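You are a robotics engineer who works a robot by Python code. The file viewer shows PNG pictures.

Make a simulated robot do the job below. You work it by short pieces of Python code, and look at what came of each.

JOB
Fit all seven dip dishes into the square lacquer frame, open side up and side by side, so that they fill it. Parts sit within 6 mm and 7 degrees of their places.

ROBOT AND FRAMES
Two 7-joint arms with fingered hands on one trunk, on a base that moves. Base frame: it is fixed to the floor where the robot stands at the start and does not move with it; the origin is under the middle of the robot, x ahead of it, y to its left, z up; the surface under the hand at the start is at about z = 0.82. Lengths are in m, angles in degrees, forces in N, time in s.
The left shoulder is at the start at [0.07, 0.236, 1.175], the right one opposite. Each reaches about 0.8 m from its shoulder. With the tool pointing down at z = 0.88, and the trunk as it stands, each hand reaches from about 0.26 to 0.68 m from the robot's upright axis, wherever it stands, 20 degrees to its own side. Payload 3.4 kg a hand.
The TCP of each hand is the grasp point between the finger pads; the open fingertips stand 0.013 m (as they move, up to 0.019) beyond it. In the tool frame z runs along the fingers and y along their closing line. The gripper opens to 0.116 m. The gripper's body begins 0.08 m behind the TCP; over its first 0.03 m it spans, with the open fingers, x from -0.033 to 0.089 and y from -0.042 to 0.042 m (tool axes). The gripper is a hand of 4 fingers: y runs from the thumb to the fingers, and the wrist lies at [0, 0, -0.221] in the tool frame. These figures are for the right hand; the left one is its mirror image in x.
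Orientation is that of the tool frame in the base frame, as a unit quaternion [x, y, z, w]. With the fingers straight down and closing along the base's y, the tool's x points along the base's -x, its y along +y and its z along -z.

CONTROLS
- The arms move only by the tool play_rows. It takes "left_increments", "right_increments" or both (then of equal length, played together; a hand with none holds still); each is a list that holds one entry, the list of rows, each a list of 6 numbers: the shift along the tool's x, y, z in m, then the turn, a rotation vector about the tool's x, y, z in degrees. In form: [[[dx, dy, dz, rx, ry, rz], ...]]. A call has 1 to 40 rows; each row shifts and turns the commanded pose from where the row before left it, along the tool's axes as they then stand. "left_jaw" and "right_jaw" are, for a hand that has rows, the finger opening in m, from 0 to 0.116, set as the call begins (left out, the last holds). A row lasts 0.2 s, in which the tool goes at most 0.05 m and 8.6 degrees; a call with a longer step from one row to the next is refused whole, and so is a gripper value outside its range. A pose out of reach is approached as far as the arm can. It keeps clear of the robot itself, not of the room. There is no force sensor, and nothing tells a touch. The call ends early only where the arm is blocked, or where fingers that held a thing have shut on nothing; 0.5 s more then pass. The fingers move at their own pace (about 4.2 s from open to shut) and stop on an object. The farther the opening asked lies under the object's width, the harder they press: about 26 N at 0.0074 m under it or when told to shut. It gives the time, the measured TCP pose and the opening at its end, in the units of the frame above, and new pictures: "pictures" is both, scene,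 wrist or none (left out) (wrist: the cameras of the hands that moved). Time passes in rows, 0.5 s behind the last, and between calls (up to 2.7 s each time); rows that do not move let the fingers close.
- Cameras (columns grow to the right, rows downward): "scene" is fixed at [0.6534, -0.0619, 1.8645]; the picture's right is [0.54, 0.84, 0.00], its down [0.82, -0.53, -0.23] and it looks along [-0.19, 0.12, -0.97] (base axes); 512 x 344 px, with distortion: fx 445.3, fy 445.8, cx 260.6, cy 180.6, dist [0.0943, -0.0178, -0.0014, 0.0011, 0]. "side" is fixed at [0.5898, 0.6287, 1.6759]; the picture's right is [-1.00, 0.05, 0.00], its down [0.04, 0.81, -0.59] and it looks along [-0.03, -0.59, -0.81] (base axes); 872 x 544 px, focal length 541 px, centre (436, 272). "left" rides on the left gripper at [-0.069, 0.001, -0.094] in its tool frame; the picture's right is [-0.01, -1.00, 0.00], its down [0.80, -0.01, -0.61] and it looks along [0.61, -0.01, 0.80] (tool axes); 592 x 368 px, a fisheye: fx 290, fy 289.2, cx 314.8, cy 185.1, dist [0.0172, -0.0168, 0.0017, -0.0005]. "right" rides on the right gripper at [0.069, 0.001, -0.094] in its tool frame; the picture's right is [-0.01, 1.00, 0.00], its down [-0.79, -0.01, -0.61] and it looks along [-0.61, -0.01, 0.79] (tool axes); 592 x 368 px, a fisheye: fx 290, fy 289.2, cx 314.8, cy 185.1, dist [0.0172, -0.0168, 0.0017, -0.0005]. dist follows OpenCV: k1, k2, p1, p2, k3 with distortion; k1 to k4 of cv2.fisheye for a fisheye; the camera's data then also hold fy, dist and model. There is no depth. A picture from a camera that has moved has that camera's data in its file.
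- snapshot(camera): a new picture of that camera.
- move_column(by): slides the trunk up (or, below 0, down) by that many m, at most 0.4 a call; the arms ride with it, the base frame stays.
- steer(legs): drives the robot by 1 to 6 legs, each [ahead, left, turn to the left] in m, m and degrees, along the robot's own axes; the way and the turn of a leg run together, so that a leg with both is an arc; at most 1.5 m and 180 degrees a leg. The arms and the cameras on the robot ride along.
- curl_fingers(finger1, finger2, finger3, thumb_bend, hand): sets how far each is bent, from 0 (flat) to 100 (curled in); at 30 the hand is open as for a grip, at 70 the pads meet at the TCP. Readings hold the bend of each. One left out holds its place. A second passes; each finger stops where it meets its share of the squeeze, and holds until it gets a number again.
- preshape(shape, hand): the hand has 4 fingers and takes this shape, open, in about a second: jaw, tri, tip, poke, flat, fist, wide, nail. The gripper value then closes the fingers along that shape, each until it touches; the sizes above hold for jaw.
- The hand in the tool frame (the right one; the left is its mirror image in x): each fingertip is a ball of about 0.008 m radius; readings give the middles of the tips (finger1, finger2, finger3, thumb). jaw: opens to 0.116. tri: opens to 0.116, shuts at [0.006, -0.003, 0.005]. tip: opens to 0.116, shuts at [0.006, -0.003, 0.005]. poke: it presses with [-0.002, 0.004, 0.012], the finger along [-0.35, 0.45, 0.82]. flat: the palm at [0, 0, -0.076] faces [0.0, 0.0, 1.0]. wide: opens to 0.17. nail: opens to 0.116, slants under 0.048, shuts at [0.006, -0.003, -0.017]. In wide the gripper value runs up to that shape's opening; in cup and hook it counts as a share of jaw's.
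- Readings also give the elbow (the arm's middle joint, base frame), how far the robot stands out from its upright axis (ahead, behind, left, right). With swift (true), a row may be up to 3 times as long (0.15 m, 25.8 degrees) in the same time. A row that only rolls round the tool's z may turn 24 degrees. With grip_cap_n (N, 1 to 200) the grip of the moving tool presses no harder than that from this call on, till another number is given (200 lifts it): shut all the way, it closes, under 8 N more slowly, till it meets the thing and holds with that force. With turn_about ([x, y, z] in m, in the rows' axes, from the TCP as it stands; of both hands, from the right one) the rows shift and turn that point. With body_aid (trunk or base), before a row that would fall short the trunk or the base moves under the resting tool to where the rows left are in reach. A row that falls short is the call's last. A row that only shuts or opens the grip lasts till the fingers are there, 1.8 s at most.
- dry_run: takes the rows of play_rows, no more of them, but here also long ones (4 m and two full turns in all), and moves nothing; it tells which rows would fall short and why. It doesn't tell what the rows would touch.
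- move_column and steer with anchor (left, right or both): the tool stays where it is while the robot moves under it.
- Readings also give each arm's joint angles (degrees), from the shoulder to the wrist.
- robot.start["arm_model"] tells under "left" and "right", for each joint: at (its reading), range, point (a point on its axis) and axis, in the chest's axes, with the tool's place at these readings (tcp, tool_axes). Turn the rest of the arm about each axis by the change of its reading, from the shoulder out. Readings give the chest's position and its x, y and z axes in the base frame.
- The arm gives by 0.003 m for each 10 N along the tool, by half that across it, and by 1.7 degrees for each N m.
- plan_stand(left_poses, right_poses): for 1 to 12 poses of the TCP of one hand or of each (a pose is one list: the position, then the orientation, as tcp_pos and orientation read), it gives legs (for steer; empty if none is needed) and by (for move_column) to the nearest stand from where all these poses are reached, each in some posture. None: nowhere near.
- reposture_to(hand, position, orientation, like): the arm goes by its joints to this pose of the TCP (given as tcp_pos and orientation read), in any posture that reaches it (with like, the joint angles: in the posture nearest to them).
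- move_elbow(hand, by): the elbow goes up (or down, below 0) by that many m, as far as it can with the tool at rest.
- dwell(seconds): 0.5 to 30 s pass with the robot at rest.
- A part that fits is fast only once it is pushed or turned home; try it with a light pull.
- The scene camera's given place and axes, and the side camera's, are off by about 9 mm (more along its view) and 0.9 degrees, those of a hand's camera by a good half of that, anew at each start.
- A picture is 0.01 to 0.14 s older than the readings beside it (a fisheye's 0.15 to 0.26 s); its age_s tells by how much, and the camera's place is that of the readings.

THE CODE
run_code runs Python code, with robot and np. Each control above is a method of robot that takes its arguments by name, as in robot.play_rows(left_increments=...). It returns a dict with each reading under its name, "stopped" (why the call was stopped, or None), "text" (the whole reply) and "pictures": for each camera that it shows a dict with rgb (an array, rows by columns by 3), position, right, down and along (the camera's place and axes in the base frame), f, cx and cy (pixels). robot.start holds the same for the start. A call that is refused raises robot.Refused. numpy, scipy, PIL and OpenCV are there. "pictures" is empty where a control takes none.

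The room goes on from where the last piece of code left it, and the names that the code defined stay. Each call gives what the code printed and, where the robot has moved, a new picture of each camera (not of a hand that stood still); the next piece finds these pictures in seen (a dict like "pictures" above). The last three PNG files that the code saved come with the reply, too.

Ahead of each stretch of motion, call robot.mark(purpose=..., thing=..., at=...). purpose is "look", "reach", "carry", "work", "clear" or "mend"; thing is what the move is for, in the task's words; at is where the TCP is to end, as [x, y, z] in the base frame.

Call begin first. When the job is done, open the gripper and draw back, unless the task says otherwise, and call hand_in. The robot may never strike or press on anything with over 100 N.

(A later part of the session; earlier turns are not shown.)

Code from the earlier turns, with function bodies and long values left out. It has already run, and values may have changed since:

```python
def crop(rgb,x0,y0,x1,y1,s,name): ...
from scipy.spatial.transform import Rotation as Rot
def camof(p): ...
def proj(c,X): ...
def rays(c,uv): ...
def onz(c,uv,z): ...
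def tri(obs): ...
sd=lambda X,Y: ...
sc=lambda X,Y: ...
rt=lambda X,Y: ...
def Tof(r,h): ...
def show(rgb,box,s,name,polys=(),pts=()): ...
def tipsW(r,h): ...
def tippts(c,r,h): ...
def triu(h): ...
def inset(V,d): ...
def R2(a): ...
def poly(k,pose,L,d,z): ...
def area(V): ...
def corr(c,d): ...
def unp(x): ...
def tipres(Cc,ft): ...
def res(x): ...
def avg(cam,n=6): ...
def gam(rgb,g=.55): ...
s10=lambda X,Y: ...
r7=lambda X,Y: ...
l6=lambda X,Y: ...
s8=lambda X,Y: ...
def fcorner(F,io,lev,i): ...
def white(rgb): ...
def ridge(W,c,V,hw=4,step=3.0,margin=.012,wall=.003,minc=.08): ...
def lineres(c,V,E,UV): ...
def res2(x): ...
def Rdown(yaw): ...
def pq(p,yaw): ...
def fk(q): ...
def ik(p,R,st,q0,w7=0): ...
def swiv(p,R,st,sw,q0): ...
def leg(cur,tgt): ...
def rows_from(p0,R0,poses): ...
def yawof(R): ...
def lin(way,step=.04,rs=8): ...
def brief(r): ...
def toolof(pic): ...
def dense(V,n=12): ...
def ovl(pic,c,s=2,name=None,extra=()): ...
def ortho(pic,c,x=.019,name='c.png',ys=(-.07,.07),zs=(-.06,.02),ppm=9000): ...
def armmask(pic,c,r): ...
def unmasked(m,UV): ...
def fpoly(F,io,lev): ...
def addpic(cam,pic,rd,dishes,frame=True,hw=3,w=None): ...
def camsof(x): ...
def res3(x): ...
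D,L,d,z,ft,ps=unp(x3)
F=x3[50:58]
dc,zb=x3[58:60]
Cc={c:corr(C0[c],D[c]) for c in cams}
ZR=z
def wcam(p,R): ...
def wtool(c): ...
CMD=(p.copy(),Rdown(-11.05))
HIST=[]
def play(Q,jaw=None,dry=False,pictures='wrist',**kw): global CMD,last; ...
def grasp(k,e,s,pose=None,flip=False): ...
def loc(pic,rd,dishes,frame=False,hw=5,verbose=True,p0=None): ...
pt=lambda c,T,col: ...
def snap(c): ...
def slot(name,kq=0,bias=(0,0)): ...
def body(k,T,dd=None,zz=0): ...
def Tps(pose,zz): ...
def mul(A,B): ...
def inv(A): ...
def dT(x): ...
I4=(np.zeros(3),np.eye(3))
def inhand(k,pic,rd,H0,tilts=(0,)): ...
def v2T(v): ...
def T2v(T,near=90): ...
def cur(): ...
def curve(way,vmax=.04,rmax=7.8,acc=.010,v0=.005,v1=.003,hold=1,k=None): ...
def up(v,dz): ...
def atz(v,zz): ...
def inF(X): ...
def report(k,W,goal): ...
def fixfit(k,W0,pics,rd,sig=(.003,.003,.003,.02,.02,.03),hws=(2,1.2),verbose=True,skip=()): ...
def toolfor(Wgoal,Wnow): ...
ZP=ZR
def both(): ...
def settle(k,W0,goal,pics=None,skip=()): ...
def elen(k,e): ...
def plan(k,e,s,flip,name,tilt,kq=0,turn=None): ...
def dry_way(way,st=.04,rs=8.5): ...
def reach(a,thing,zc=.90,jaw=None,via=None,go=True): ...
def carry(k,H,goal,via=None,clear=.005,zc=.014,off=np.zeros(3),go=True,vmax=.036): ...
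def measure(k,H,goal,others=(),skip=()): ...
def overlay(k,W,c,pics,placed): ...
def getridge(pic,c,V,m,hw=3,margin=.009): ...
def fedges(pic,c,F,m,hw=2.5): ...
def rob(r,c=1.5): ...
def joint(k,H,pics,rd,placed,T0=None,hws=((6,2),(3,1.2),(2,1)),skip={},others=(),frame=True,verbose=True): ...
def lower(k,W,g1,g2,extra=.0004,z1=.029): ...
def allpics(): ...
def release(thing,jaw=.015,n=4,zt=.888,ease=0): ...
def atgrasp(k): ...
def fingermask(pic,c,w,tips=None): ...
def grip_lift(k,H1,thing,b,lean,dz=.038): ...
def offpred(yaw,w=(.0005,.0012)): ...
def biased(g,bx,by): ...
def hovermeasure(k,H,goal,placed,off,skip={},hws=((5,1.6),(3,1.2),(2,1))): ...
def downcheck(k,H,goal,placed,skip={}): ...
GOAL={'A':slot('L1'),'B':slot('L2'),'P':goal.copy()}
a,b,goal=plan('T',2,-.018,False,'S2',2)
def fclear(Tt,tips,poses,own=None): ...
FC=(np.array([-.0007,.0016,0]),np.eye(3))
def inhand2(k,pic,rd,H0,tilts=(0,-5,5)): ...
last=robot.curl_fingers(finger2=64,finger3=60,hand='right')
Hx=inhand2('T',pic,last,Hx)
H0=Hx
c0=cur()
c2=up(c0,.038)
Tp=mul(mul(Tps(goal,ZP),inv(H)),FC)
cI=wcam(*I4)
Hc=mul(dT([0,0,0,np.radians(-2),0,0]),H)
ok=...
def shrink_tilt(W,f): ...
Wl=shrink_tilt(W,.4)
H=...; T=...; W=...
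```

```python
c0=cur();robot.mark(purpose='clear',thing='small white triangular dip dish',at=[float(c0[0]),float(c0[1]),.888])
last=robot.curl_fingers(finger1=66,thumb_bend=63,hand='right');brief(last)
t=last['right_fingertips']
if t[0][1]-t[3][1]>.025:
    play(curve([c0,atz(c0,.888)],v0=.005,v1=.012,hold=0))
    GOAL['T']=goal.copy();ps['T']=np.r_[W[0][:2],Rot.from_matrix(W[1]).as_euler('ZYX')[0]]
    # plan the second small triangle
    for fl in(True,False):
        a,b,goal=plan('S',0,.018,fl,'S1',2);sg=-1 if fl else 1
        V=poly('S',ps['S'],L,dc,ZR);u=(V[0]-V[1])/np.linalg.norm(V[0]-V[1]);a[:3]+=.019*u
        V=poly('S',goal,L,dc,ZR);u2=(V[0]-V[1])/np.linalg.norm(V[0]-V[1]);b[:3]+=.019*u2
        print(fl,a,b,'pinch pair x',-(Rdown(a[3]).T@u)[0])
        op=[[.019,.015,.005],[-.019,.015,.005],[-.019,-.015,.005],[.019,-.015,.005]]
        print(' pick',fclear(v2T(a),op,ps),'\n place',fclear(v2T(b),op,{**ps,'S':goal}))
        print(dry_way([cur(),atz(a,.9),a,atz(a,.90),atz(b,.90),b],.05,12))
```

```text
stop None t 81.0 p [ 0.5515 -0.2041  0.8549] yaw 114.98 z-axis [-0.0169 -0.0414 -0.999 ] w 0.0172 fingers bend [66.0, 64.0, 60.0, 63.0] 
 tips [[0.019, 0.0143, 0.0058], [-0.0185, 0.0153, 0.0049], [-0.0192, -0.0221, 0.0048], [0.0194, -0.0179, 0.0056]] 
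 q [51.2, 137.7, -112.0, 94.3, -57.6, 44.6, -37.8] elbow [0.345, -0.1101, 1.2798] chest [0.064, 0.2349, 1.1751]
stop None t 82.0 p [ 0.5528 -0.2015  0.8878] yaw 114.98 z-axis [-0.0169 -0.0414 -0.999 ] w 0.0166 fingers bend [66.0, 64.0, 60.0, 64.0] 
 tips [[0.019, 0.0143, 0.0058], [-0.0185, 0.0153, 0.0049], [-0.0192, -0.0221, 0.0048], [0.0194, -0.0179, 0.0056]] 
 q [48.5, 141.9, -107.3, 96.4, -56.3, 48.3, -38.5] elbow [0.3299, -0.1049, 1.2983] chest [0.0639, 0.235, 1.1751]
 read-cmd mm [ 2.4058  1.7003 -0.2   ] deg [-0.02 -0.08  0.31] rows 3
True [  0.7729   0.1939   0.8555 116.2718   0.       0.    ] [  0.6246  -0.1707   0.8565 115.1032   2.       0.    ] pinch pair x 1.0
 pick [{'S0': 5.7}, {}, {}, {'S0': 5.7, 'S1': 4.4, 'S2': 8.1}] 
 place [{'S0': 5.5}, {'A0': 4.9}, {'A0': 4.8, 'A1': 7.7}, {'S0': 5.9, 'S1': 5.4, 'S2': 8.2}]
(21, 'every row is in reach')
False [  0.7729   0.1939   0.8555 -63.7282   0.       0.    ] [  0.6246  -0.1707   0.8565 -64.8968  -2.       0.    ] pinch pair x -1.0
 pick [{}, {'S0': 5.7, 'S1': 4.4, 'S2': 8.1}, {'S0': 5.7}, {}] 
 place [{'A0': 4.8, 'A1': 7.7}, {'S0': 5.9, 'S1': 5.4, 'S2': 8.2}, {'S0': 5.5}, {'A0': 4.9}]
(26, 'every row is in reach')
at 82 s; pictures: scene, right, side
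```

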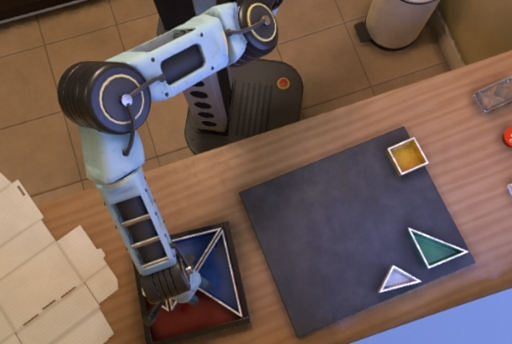

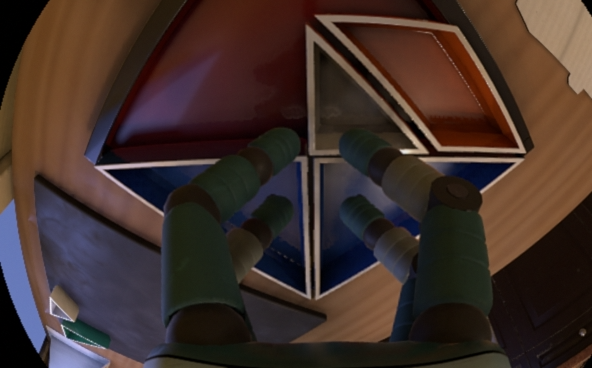

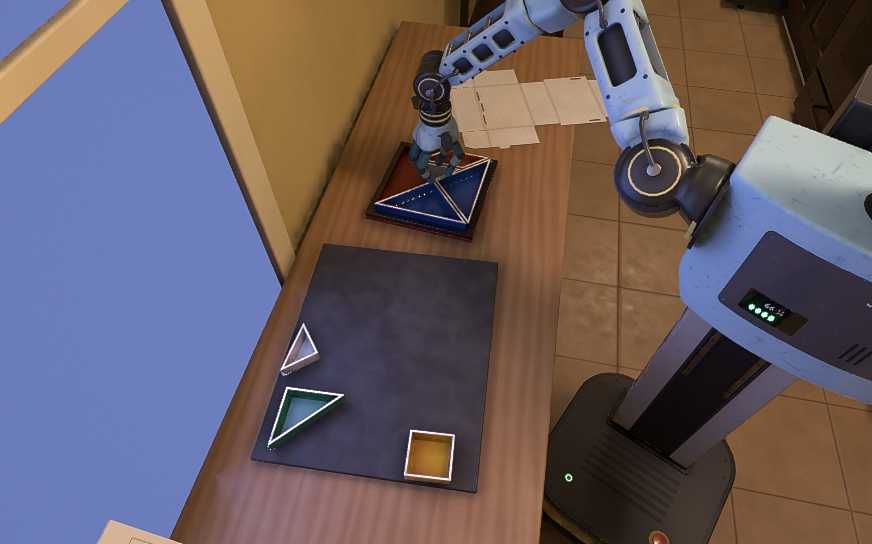

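```python
a,b,goal=plan('S',0,.0185,True,'S1',2)
a[:3]-=Rdown(a[3])@[.019,0,0];b[:3]-=Rdown(b[3])@[.019,0,0];a[:3]-=[.0015,.0012,.0003]
if reach(a,'small white triangular dip dish',jaw=.015):
    H1=atgrasp('S');pics=both()
    for k in 'TPBA': settle(k,Tps(ps[k],ZP),GOAL[k],pics)
```

```text
every row is in reach 16 []
stop None t 85.6 p [0.7732 0.1927 0.8559] yaw 116.15 z-axis [ 0.0017 -0.0011 -1.    ] w 0.0146 tip bend [64.0, 65.0, 65.0, 65.0] 
 tips [[0.019, 0.0162, 0.005], [-0.0189, 0.0145, 0.0033], [-0.0196, -0.0158, 0.0045], [0.0195, -0.016, 0.0053]] 
 q [27.6, 74.3, -29.3, 73.5, -103.2, 85.2, 14.9] elbow [0.5264, 0.0112, 1.1108] chest [0.064, 0.2354, 1.1752]
 read-cmd mm [1.5677 0.449  0.7   ] deg [-0.06 -0.1  -0.12] rows 16
inhand d mm [-0.2   2.94  0.43] deg [-0.55  0.43  0.04] inl 44 / 50 [24 17  9] sd [0.42 0.11 0.39 0.52 1.49 0.15]
finger centre minus cmd mm [0.9744 1.0395 0.4506]
rim in tool mm [[-0.1, 1.0, -3.6], [61.0, 1.1, -4.0], [-0.1, -60.2, -3.0]]
fixfit T {'scene': [0, 13, 9]} inl 22 sd [0.3  0.61 3.03 1.13 1.1  0.34]
T off goal (frame axes) mm [ 0.03  2.42 -0.33] deg [ 0.06 -0.01  0.78] 
 bottom corners [[-0.4, 0.3, -0.3], [-46.2, -46.7, -0.3], [46.6, -45.4, -0.3]]
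T off goal (frame axes) mm [ 0.02  2.5  -0.  ] deg [ 0.  -0.   0.8] 
 bottom corners [[-0.4, 0.4, -0.0], [-46.2, -46.7, -0.0], [46.6, -45.4, -0.0]]
fixfit P {'scene': [14, 9, 14, 9]} inl 46 sd [0.4  0.52 2.63 1.03 1.04 0.25]
P off goal (frame axes) mm [ 1.   -0.77 -1.86] deg [ 0.49 -0.18  0.38] 
 bottom corners [[-95.3, -99.5, -2.1], [0.5, -98.9, -2.1], [47.2, -51.6, -1.6], [-48.5, -52.2, -1.6]]
P off goal (frame axes) mm [ 1.13 -0.33 -0.01] deg [ 0.   -0.    0.35] 
 bottom corners [[-95.1, -99.3, -0.0], [0.7, -98.7, -0.0], [47.4, -51.4, -0.0], [-48.4, -52.0, -0.0]]
fixfit B {'scene': [20, 24, 18], 'side': [4, 5]} inl 71 sd [0.16 0.27 1.18 0.71 1.09 0.1 ]
B off goal (frame axes) mm [-1.34 -0.79 -2.07] deg [ 1.22 -1.12  0.23] 
 bottom corners [[-3.2, 0.2, -1.3], [-100.0, 96.2, 0.2], [-99.2, -96.6, -5.0]]
B off goal (frame axes) mm [-1.28 -0.52 -0.02] deg [ 0.   -0.    0.36] 
 bottom corners [[-3.4, -0.1, -0.0], [-100.4, 95.7, -0.0], [-99.2, -97.1, -0.0]]
fixfit A {'scene': [20, 24, 20], 'side': [0, 4, 3]} inl 71 sd [0.09 0.14 1.15 0.55 1.11 0.1 ]
A off goal (frame axes) mm [ 0.47 -0.41 -2.2 ] deg [1.67 0.51 0.16] 
 bottom corners [[0.1, 2.4, -3.8], [96.3, 99.1, -3.2], [-96.5, 98.5, 0.4]]
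A off goal (frame axes) mm [ 0.49 -0.18 -0.02] deg [ 0.   -0.    0.25] 
 bottom corners [[0.8, 1.9, -0.0], [96.8, 98.8, -0.0], [-96.1, 97.9, -0.0]]
at 86 s; pictures: scene, right, side
```

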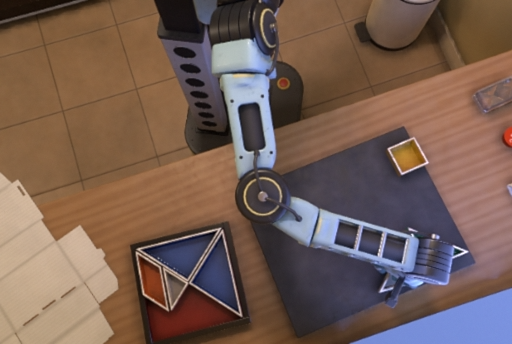

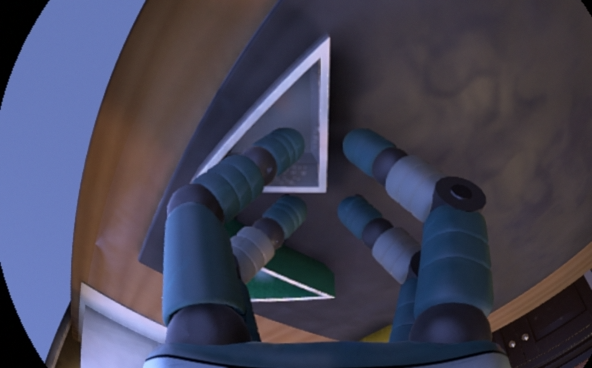

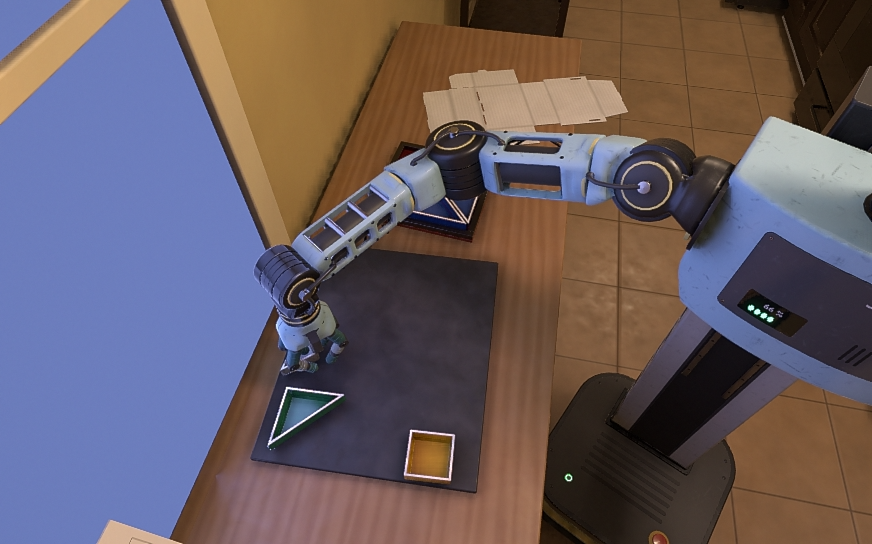

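```python
H0,H=grip_lift('S',H1,'small white triangular dip dish',b,1.0)
print((body('S',H)*1e3).round(1))
cI=wcam(*I4);show(gam(last['pictures']['right']['rgb'],.7),(160,10,380,220),5,'a.png',polys=[(proj(cI,dense(body('S',H))),'red'),(proj(cI,dense(body('S',H,d,-.0225))),'yellow')])
```

```text
stop None t 86.9 p [0.7734 0.1927 0.8557] yaw 116.15 z-axis [ 0.0017 -0.0011 -1.    ] w 0.0 tip bend [70.0, 71.0, 72.0, 71.0] 
 tips [[0.0189, 0.0072, 0.0055], [-0.019, 0.0049, 0.0044], [-0.0198, -0.0051, 0.004], [0.019, -0.0069, 0.004]] 
 q [27.6, 74.3, -29.3, 73.4, -103.2, 85.2, 14.8] elbow [0.5264, 0.0112, 1.1108] chest [0.0642, 0.2354, 1.1751]
 read-cmd mm [1.7677 0.449  0.5   ] deg [-0.06 -0.1  -0.12] rows 1
inhand d mm [ 0.14  1.   -0.75] deg [ 0.03  0.88 -0.4 ] inl 43 / 43 [19 19  5] sd [0.46 0.1  0.34 1.05 1.53 0.12]
stop None t 88.4 p [0.7725 0.1923 0.894 ] yaw 116.15 z-axis [ 0.0148  0.0049 -0.9999] w 0.0 tip bend [70.0, 72.0, 72.0, 71.0] 
 tips [[0.0189, 0.0072, 0.0055], [-0.019, 0.0049, 0.0044], [-0.0193, -0.0036, 0.0041], [0.019, -0.0069, 0.004]] 
 q [28.8, 77.9, -27.6, 77.2, -101.1, 88.4, 16.4] elbow [0.5249, 0.0049, 1.1255] chest [0.0641, 0.2353, 1.1752]
 read-cmd mm [0.8677 0.049  0.8   ] deg [-0.16  0.05 -0.13] rows 5
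inhand d mm [ 0.22  0.07 -0.79] deg [ 0.34 -0.01  0.78] inl 38 / 41 [15 20  6] sd [0.46 0.09 0.35 0.85 1.49 0.13]
wrist [70.8196  0.3305 -1.4986] [0.7975 0.1815 0.899 ]
fixfit S {} inl 0 sd [3.   3.   3.   2.85 2.85 1.71]
fixed [70.8196  0.3305 -1.4986] [0.7975 0.1815 0.899 ]
[[  0.2   2.1  -5.1]
 [ 61.3   2.6  -6.5]
 [  0.6 -59.1  -4.9]]
at 88 s; pictures: scene, right, side, a.png
```

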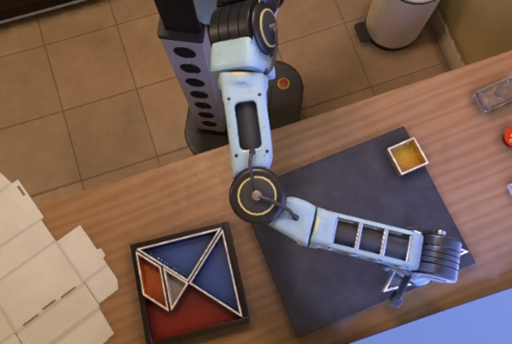

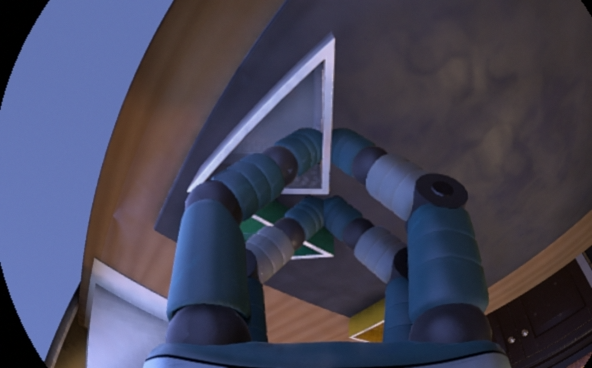

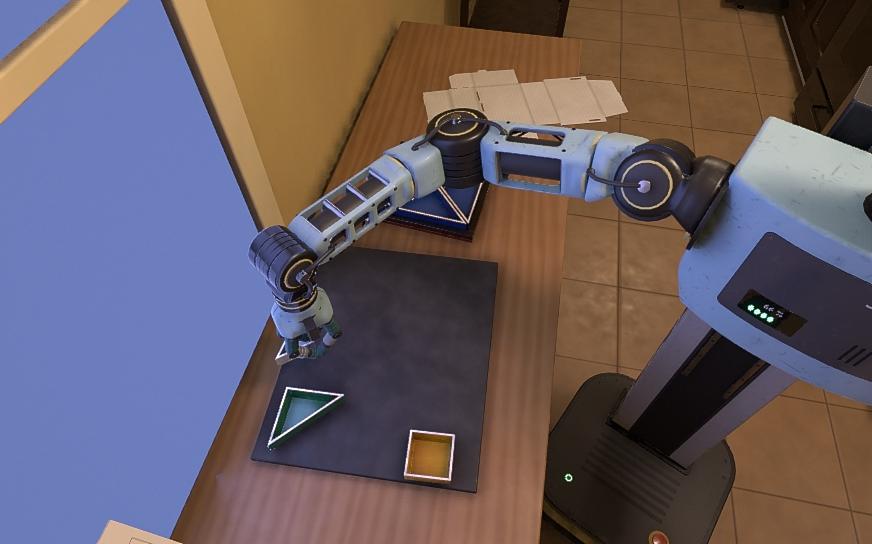

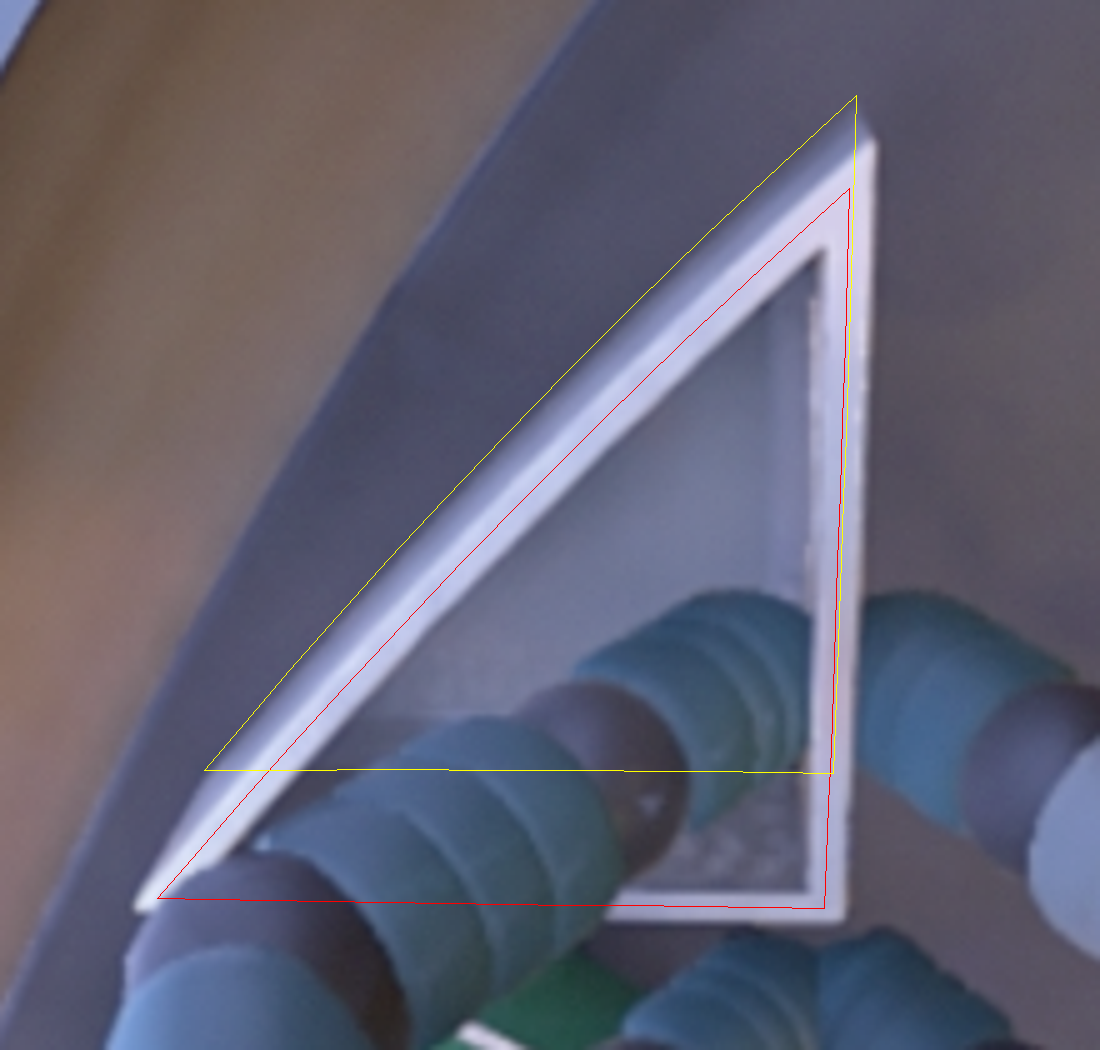

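```python
if carry('S',H,biased(goal,0,.0003),off=offpred(115,(.0018,.0005)),vmax=.042): T,H,W=hovermeasure('S',H,goal,'ABP',offpred(115,(.0018,.0005)))
```

```text
every row is in reach [  0.6235  -0.1706   0.8863 115.5397   0.184   -1.2998] [0.012, 0.012, 0.013, 0.013, 0.014, 0.014, 0.015, 0.015, 0.015, 0.015, 0.014, 0.013, 0.011, 0.008, 0.005, 0.005, 0.005]
stop None t 91.8 p [ 0.6254 -0.1702  0.8868] yaw 115.57 z-axis [-0.0073  0.0259 -0.9996] w 0.0 tip bend [70.0, 72.0, 72.0, 71.0] 
 tips [[0.0189, 0.0072, 0.0055], [-0.019, 0.0049, 0.0044], [-0.0193, -0.0036, 0.0041], [0.0185, -0.0072, 0.0034]] 
 q [42.5, 130.2, -100.0, 85.3, -45.3, 51.7, -40.8] elbow [0.39, -0.0958, 1.2816] chest [0.0622, 0.2347, 1.1738]
 read-cmd mm [1.9445 0.4176 0.4803] deg [0.23 0.02 0.04] rows 17
inhand d mm [-0.56  0.07 -0.09] deg [-0.13 -0.17 -0.75] inl 32 / 35 [11 19  5] sd [0.57 0.14 0.39 1.21 1.72 0.14]
joint tool-read mm [1.49 1.91 0.74] deg [0.2  0.15 0.01] sd [0.13 0.12 0.17]
   {'held': {0: (11, -0.4), 1: (19, -0.0), 2: (5, 0.2)}, 'A': {0: (3, -0.6), 1: (3, -0.7), 2: (1, -0.4)}, 'B': {0: (1, 0.6), 1: (12, -0.3), 2: (24, -0.1)}, 'P': {0: (8, 0.2), 1: (24, -0.1), 2: (24, -0.0), 3: (16, -0.0)}, 'ot': {1: (1, 1.2), 3: (4, 0.3)}, 'it': {0: (7, 2.5)}}
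S off goal (frame axes) mm [-1.07  2.71 33.33] deg [0.25 0.38 0.77] 
 bottom corners [[50.9, 52.4, 33.6], [97.9, 6.6, 33.1], [96.6, 99.4, 33.3]]
vision-cmd [3.4381 2.3251 1.2235]
at 92 s; pictures: scene, right, side, a.png, b.png
```

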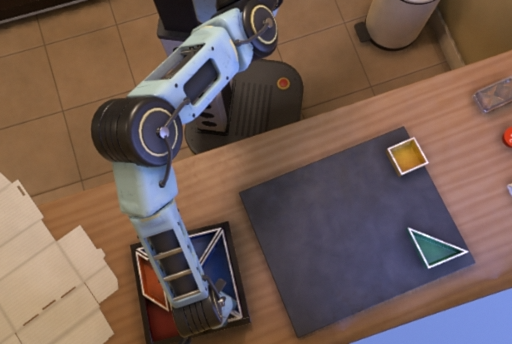

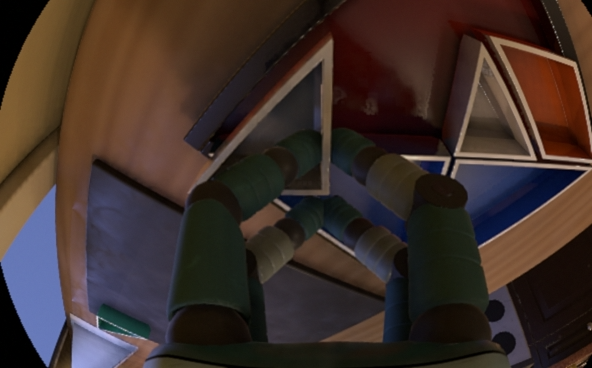

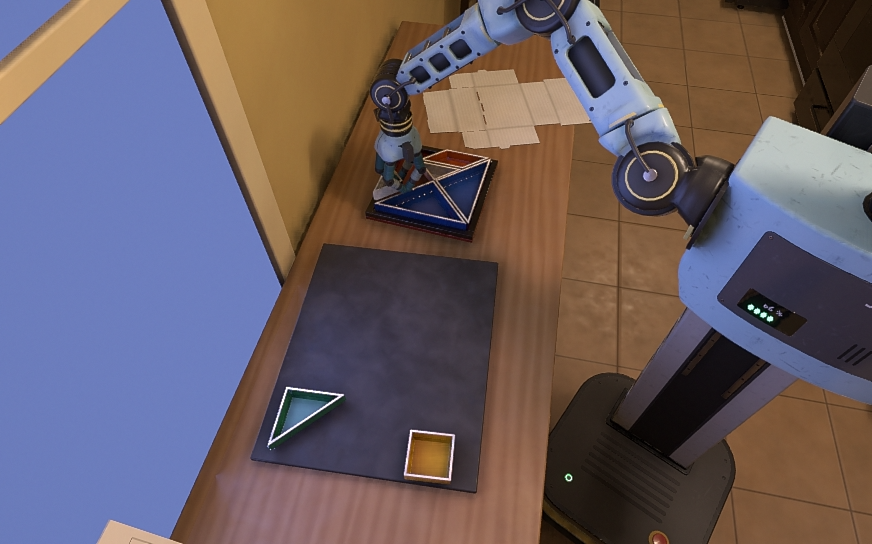

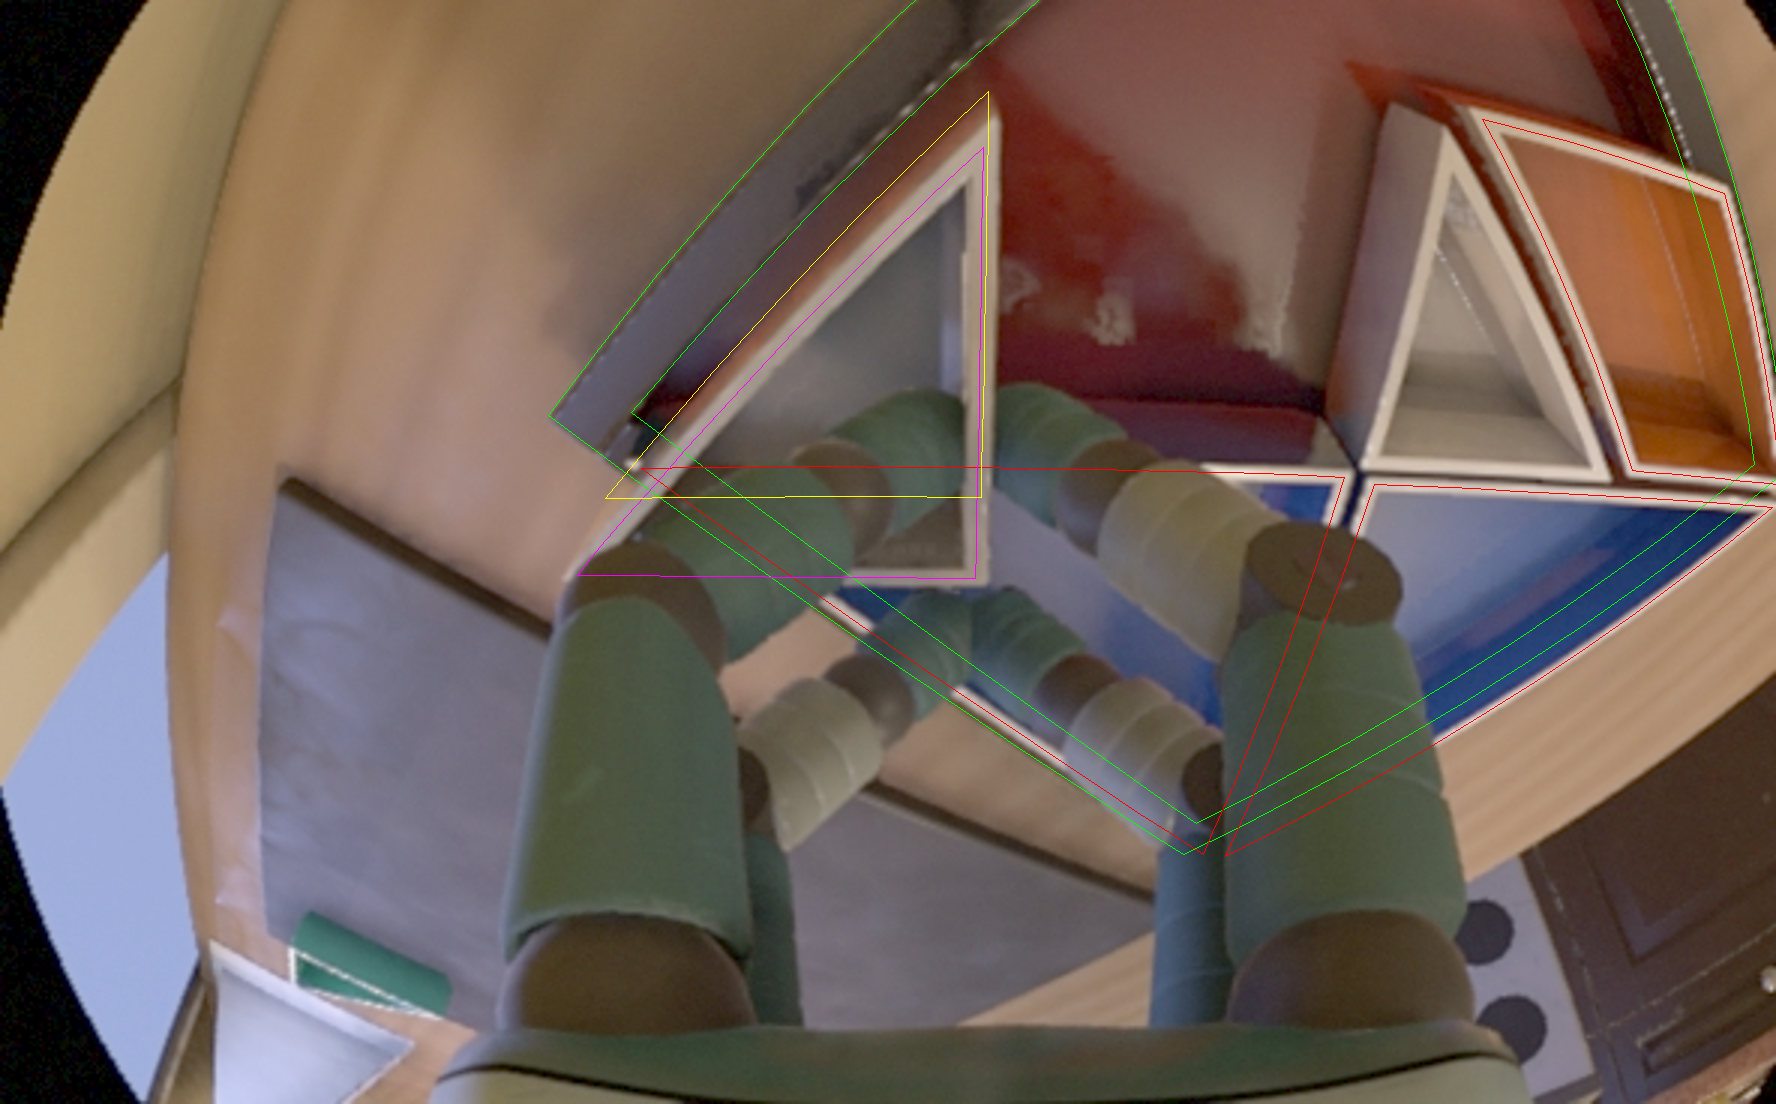

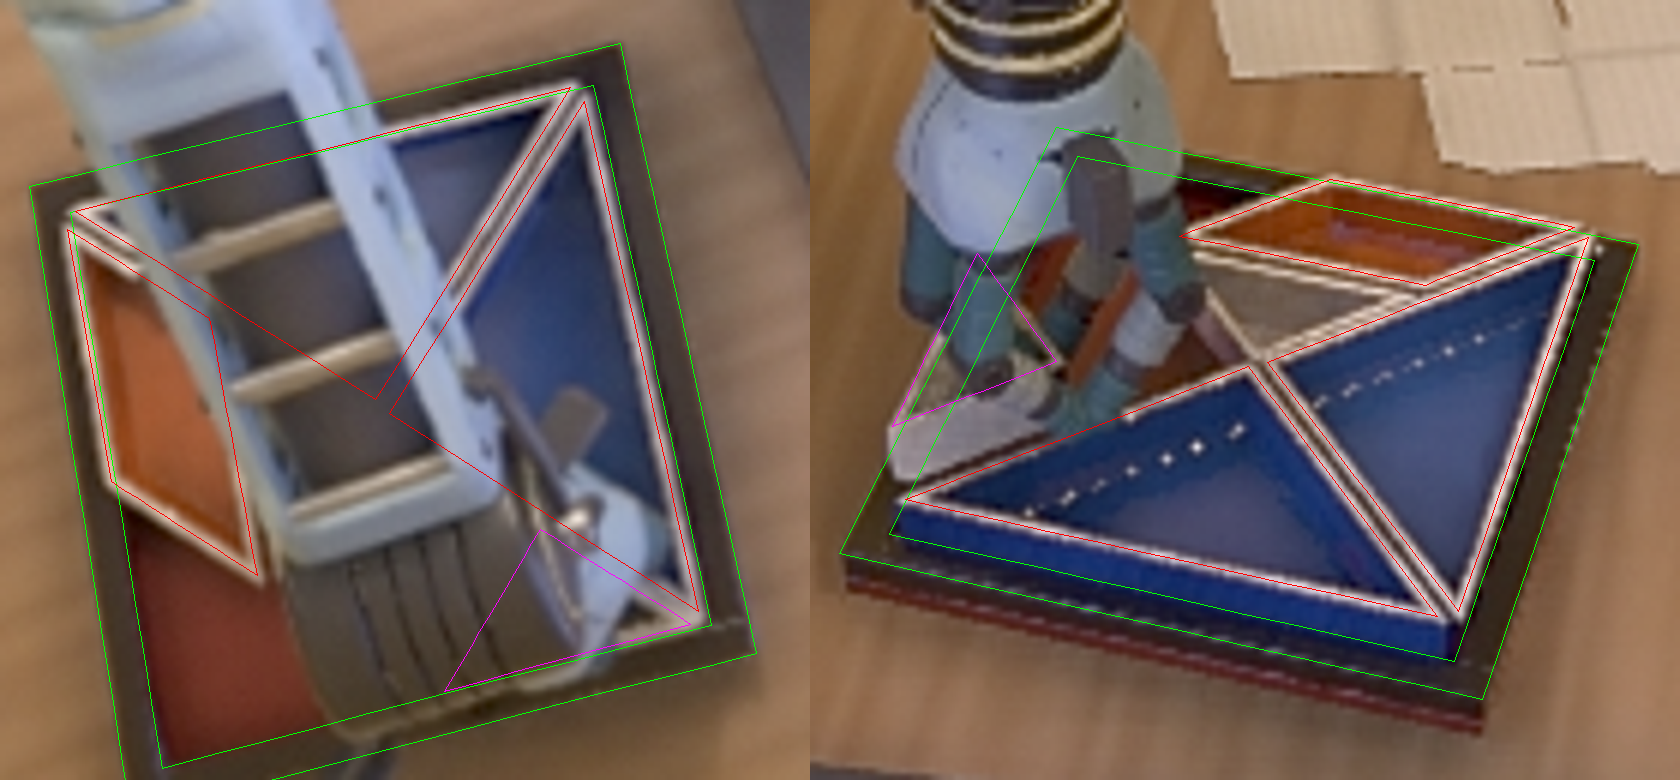

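```python
OFF=T[0]-CMD[0];Wl=shrink_tilt(W,.5)
print(fclear(mul(mul(mul(Tps(goal,ZP),inv(Wl)),T),FC),last['right_fingertips'],{**ps,'S':goal}))
if lower('S',Wl,biased(goal,-.0004,-.0003),biased(goal,0,.0016),extra=-0.0003): T,H,W=downcheck('S',H,goal,'ABP')
show(gam(last['pictures']['right']['rgb'],.55),(100,0,592,280),3,'a.png')
```

```text
[{'S0': -2.6}, {'A0': 4.3}, {'A0': 4.3}, {'S0': -1.6, 'S1': 7.1, 'S2': 8.4}]
every row is in reach 9
stop None t 93.9 p [ 0.6272 -0.1708  0.8546] yaw 115.16 z-axis [-0.0016  0.0199 -0.9998] w 0.0 tip bend [70.0, 72.0, 72.0, 71.0] 
 tips [[0.0189, 0.0072, 0.0055], [-0.019, 0.0049, 0.0044], [-0.0193, -0.0036, 0.0041], [0.0185, -0.0072, 0.0034]] 
 q [45.5, 126.2, -104.5, 83.4, -46.5, 47.9, -39.9] elbow [0.3965, -0.1002, 1.2699] chest [0.0637, 0.2346, 1.1746]
 read-cmd mm [2.9881 0.8526 1.4216] deg [ 0.01 -0.11  0.39] rows 9
inhand d mm [ 0.61 -0.47 -5.59] deg [0.9  0.01 0.29] inl 30 / 34 [12 17  5] sd [0.54 0.11 0.35 0.94 1.65 0.16]
joint tool-read mm [0.47 0.15 0.2 ] deg [ 0.01 -0.04  0.13] sd [0.17 0.11 0.11]
   {'held': {0: (12, -0.1), 1: (17, -0.0), 2: (5, -0.0)}, 'A': {0: (1, 0.0), 1: (12, 0.1)}, 'B': {1: (10, -0.1), 2: (12, -0.2)}, 'P': {1: (16, -0.0), 2: (24, -0.0), 3: (5, -0.5)}}
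S off goal (frame axes) mm [ 1.19 -0.    6.8 ] deg [ 0.14 -0.82 -0.18] 
 bottom corners [[53.7, 50.3, 6.4], [99.9, 3.8, 6.7], [100.2, 96.6, 7.3]]
vision-cmd [3.462  1.0074 1.6171]
at 94 s; pictures: scene, right, side, a.png
```

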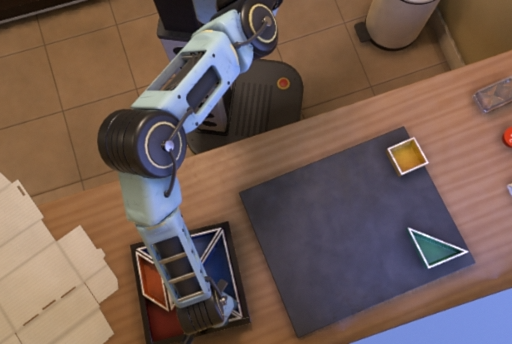

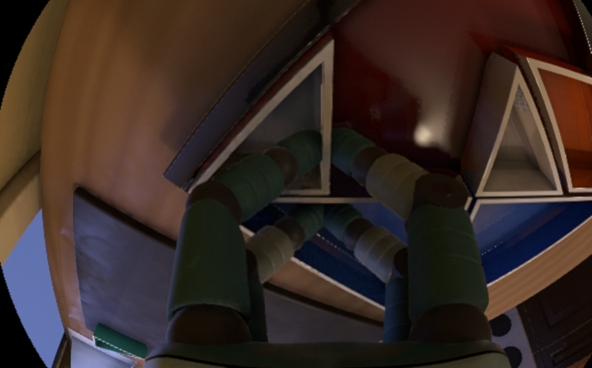

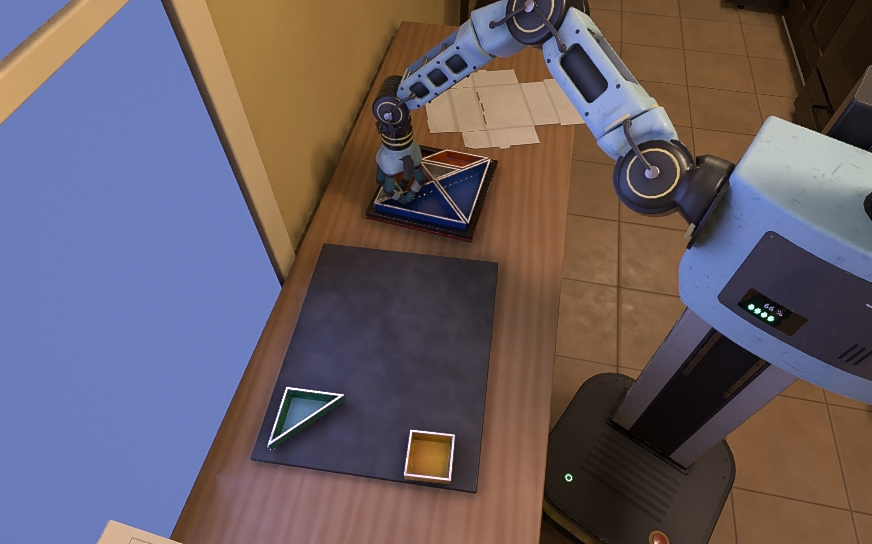

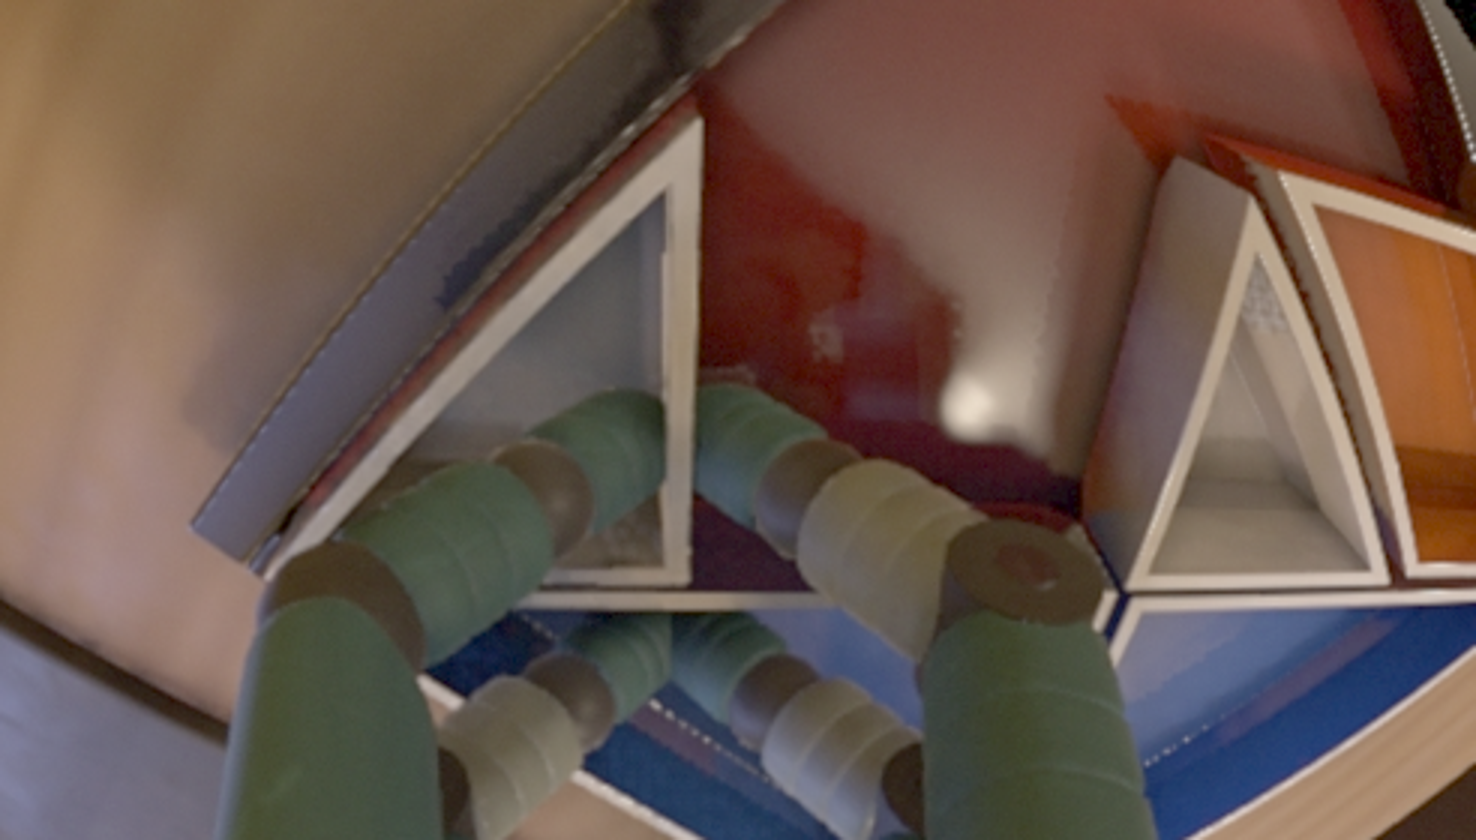

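```python
Hs=mul(inv((HIST[-2][0][0]+OFF,HIST[-2][0][1])),Wl);W=mul(T,Hs);report('S',W,goal)
release('small white triangular dip dish');GOAL['S']=goal.copy();ps['S']=np.r_[W[0][:2],Rot.from_matrix(W[1]).as_euler('ZYX')[0]]
op=[[.019,.015,.005],[-.019,.015,.005],[-.019,-.015,.005],[.019,-.015,.005]]
for e,fl,tn in((0,False,-55),(1,False,-145),(1,True,-145),(3,True,35),(3,False,35),(2,True,125)):
    a,b,goal=plan('Q',e,elen('Q',0)/2,fl,'Q',4,turn=tn);a[2]=b[2]=.857
    print(e,fl,a.round(3),b.round(3),inF(b[:3]).round(0),dry_way([cur(),atz(a,.9),a,atz(a,.90),atz(b,.90),b],.06,14))
a,b,goal=plan('Q',0,elen('Q',0)/2,False,'Q',4,turn=-55);a[2]=b[2]=.857
print(' pick',fclear(v2T(a),op,ps),'\n place',fclear(v2T(b),op,{**ps,'Q':goal}))
```

```text
S off goal (frame axes) mm [0.43 0.46 0.7 ] deg [ 0.01 -0.04  0.13] 
 bottom corners [[52.6, 50.4, 0.7], [99.1, 4.1, 0.7], [98.9, 96.9, 0.7]]
stop None t 96.5 p [ 0.6257 -0.1719  0.8879] yaw 115.16 z-axis [-0.008   0.0098 -0.9999] w 0.0162 tip bend [65.0, 65.0, 65.0, 64.0] 
 tips [[0.0186, 0.0159, 0.0045], [-0.0192, 0.0152, 0.004], [-0.0192, -0.0154, 0.0033], [0.0183, -0.0162, 0.0048]] 
 q [42.6, 130.3, -99.6, 85.5, -46.8, 51.6, -39.2] elbow [0.3873, -0.0949, 1.2867] chest [0.0639, 0.2347, 1.1746]
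 read-cmd mm [ 1.4881 -0.2474 -0.1   ] deg [-0.23  0.32  0.39] rows 7
0 False [ 0.624  0.367  0.857 80.453  0.     0.   ] [ 0.618 -0.247  0.857 25.103 -4.     0.   ] [[ 73. -23.  25.]] (23, 'every row is in reach')
1 False [  0.598   0.405   0.857 170.453   0.      0.   ] [ 0.618 -0.247  0.857 25.103 -4.     0.   ] [[ 73. -23.  25.]] (24, 'every row is in reach')
1 True [ 0.598  0.405  0.857 -9.547  0.     0.   ] [   0.618   -0.247    0.857 -154.897    4.       0.   ] [[ 73. -23.  25.]] (24, 'right hand would fall short: row 10, 11, 12, 13, 14, 15, 16, 17, 18 (row 10: joint 2, 7 at its end (1 is at the shoulder); short by 0.006 m and 1.0 degrees; another posture of the arm reaches the last pose; with body_aid the robot looks for a place from which the rows are in reach)')
3 True [  0.587   0.34    0.857 170.453   0.      0.   ] [  0.618  -0.247   0.857 205.103   4.      0.   ] [[ 73. -23.  25.]] (22, 'every row is in reach')
3 False [ 0.587  0.34   0.857 -9.547  0.     0.   ] [ 0.618 -0.247  0.857 25.103 -4.     0.   ] [[ 73. -23.  25.]] (22, 'every row is in reach')
2 True [ 0.56   0.378  0.857 80.453  0.     0.   ] [  0.618  -0.247   0.857 205.103   4.      0.   ] [[ 73. -23.  25.]] (24, 'every row is in reach')
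 pick [{'Q0': 5.7, 'Q3': 3.7}, {'Q0': 5.7, 'Q1': 3.7}, {'Q0': 5.7}, {'Q0': 5.7}] 
 place [{'T2': 7.3, 'Q0': 6.0, 'Q3': 3.8}, {'Q0': 6.0, 'Q1': 3.8}, {'Q0': 5.3}, {'Q0': 5.3}]
at 96 s; pictures: scene, right, side
```

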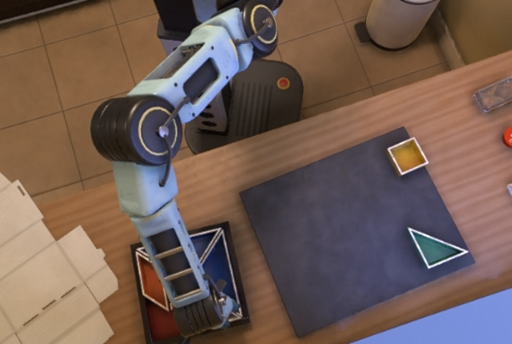

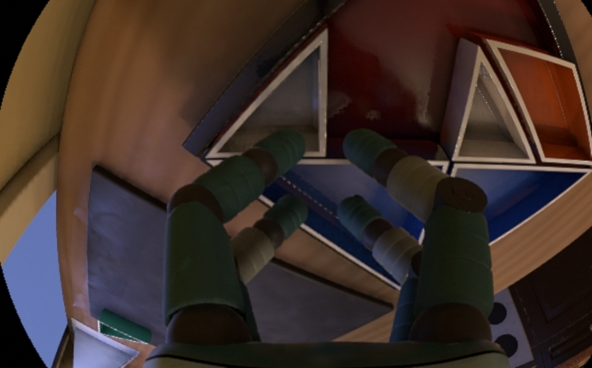

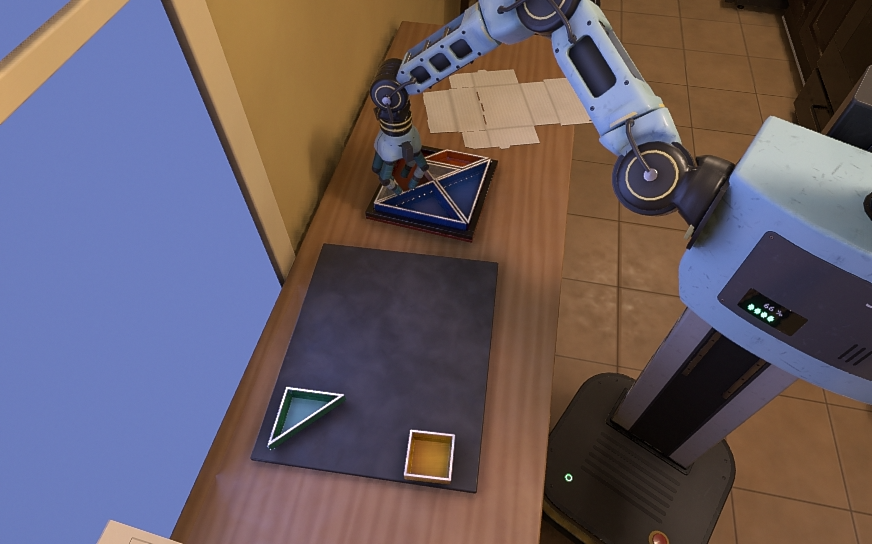

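```python
a[:3]-=[.0013,.0018,.0005]
if reach(a,'yellow square dip dish'):
    H1=atgrasp('Q');pics=both()
    for k in 'ST': settle(k,Tps(ps[k],ZP),GOAL[k],pics)
    pl=[(proj(Cc['scene'],dense(poly(j,ps[j],L,dc,ZR))),'red') for j in 'ABPST']+[(proj(Cc['scene'],dense(fpoly(F,io,'t'))),'lime') for io in 'io']
    show(gam(pics['scene']['rgb'],.8),(125,214,260,344),9,'a.png',polys=pl)
```

```text
every row is in reach 18 []
stop None t 100.3 p [0.6234 0.3653 0.8565] yaw 80.34 z-axis [ 0.0015  0.0013 -1.    ] w 0.0162 tip bend [65.0, 65.0, 65.0, 64.0] 
 tips [[0.0186, 0.0159, 0.0045], [-0.0192, 0.0152, 0.004], [-0.0192, -0.0154, 0.0033], [0.0183, -0.0162, 0.0048]] 
 q [-51.2, 135.7, 16.5, 99.8, -62.4, 46.1, 85.4] elbow [0.5412, 0.1466, 1.2796] chest [0.0635, 0.2358, 1.1752]
 read-cmd mm [ 0.4223 -0.0918  0.    ] deg [ 0.07 -0.09 -0.11] rows 18
inhand d mm [0.6  0.93 2.42] deg [ 0.49  0.02 -0.04] inl 62 / 62 [24  6  8 24] sd [0.09 0.02 0.17 0.18 0.12 0.07]
finger centre minus cmd mm [-0.4219  1.3881  2.4266]
rim in tool mm [[31.2, -0.1, -0.3], [-34.0, -0.0, -0.3], [-33.9, 65.1, 0.3], [31.2, 65.1, 0.2]]
fixfit S {'scene': [10, 13], 'side': [0, 10, 1]} inl 33 sd [0.09 0.25 0.49 0.85 1.11 0.24]
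S off goal (frame axes) mm [-0.5   1.18  0.02] deg [-0.39  0.07  0.11] 
 bottom corners [[51.7, 50.9, -0.0], [98.2, 4.6, 0.4], [98.0, 97.4, -0.3]]
S off goal (frame axes) mm [-0.49  1.15  0.  ] deg [-0.    0.    0.18] 
 bottom corners [[51.6, 51.1, 0.0], [98.2, 4.8, 0.0], [97.9, 97.6, 0.0]]
fixfit T {'scene': [0, 13, 9]} inl 22 sd [0.29 0.59 2.94 1.13 1.11 0.33]
T off goal (frame axes) mm [ 0.06  2.5  -0.  ] deg [ 0.03 -0.06  0.82] 
 bottom corners [[-0.4, 0.4, 0.0], [-46.1, -46.7, -0.0], [46.7, -45.3, 0.0]]
T off goal (frame axes) mm [0.06 2.5  0.  ] deg [ 0.   -0.    0.81] 
 bottom corners [[-0.4, 0.4, 0.0], [-46.1, -46.7, -0.0], [46.7, -45.4, 0.0]]
at 100 s; pictures: scene, right, side, a.png
```

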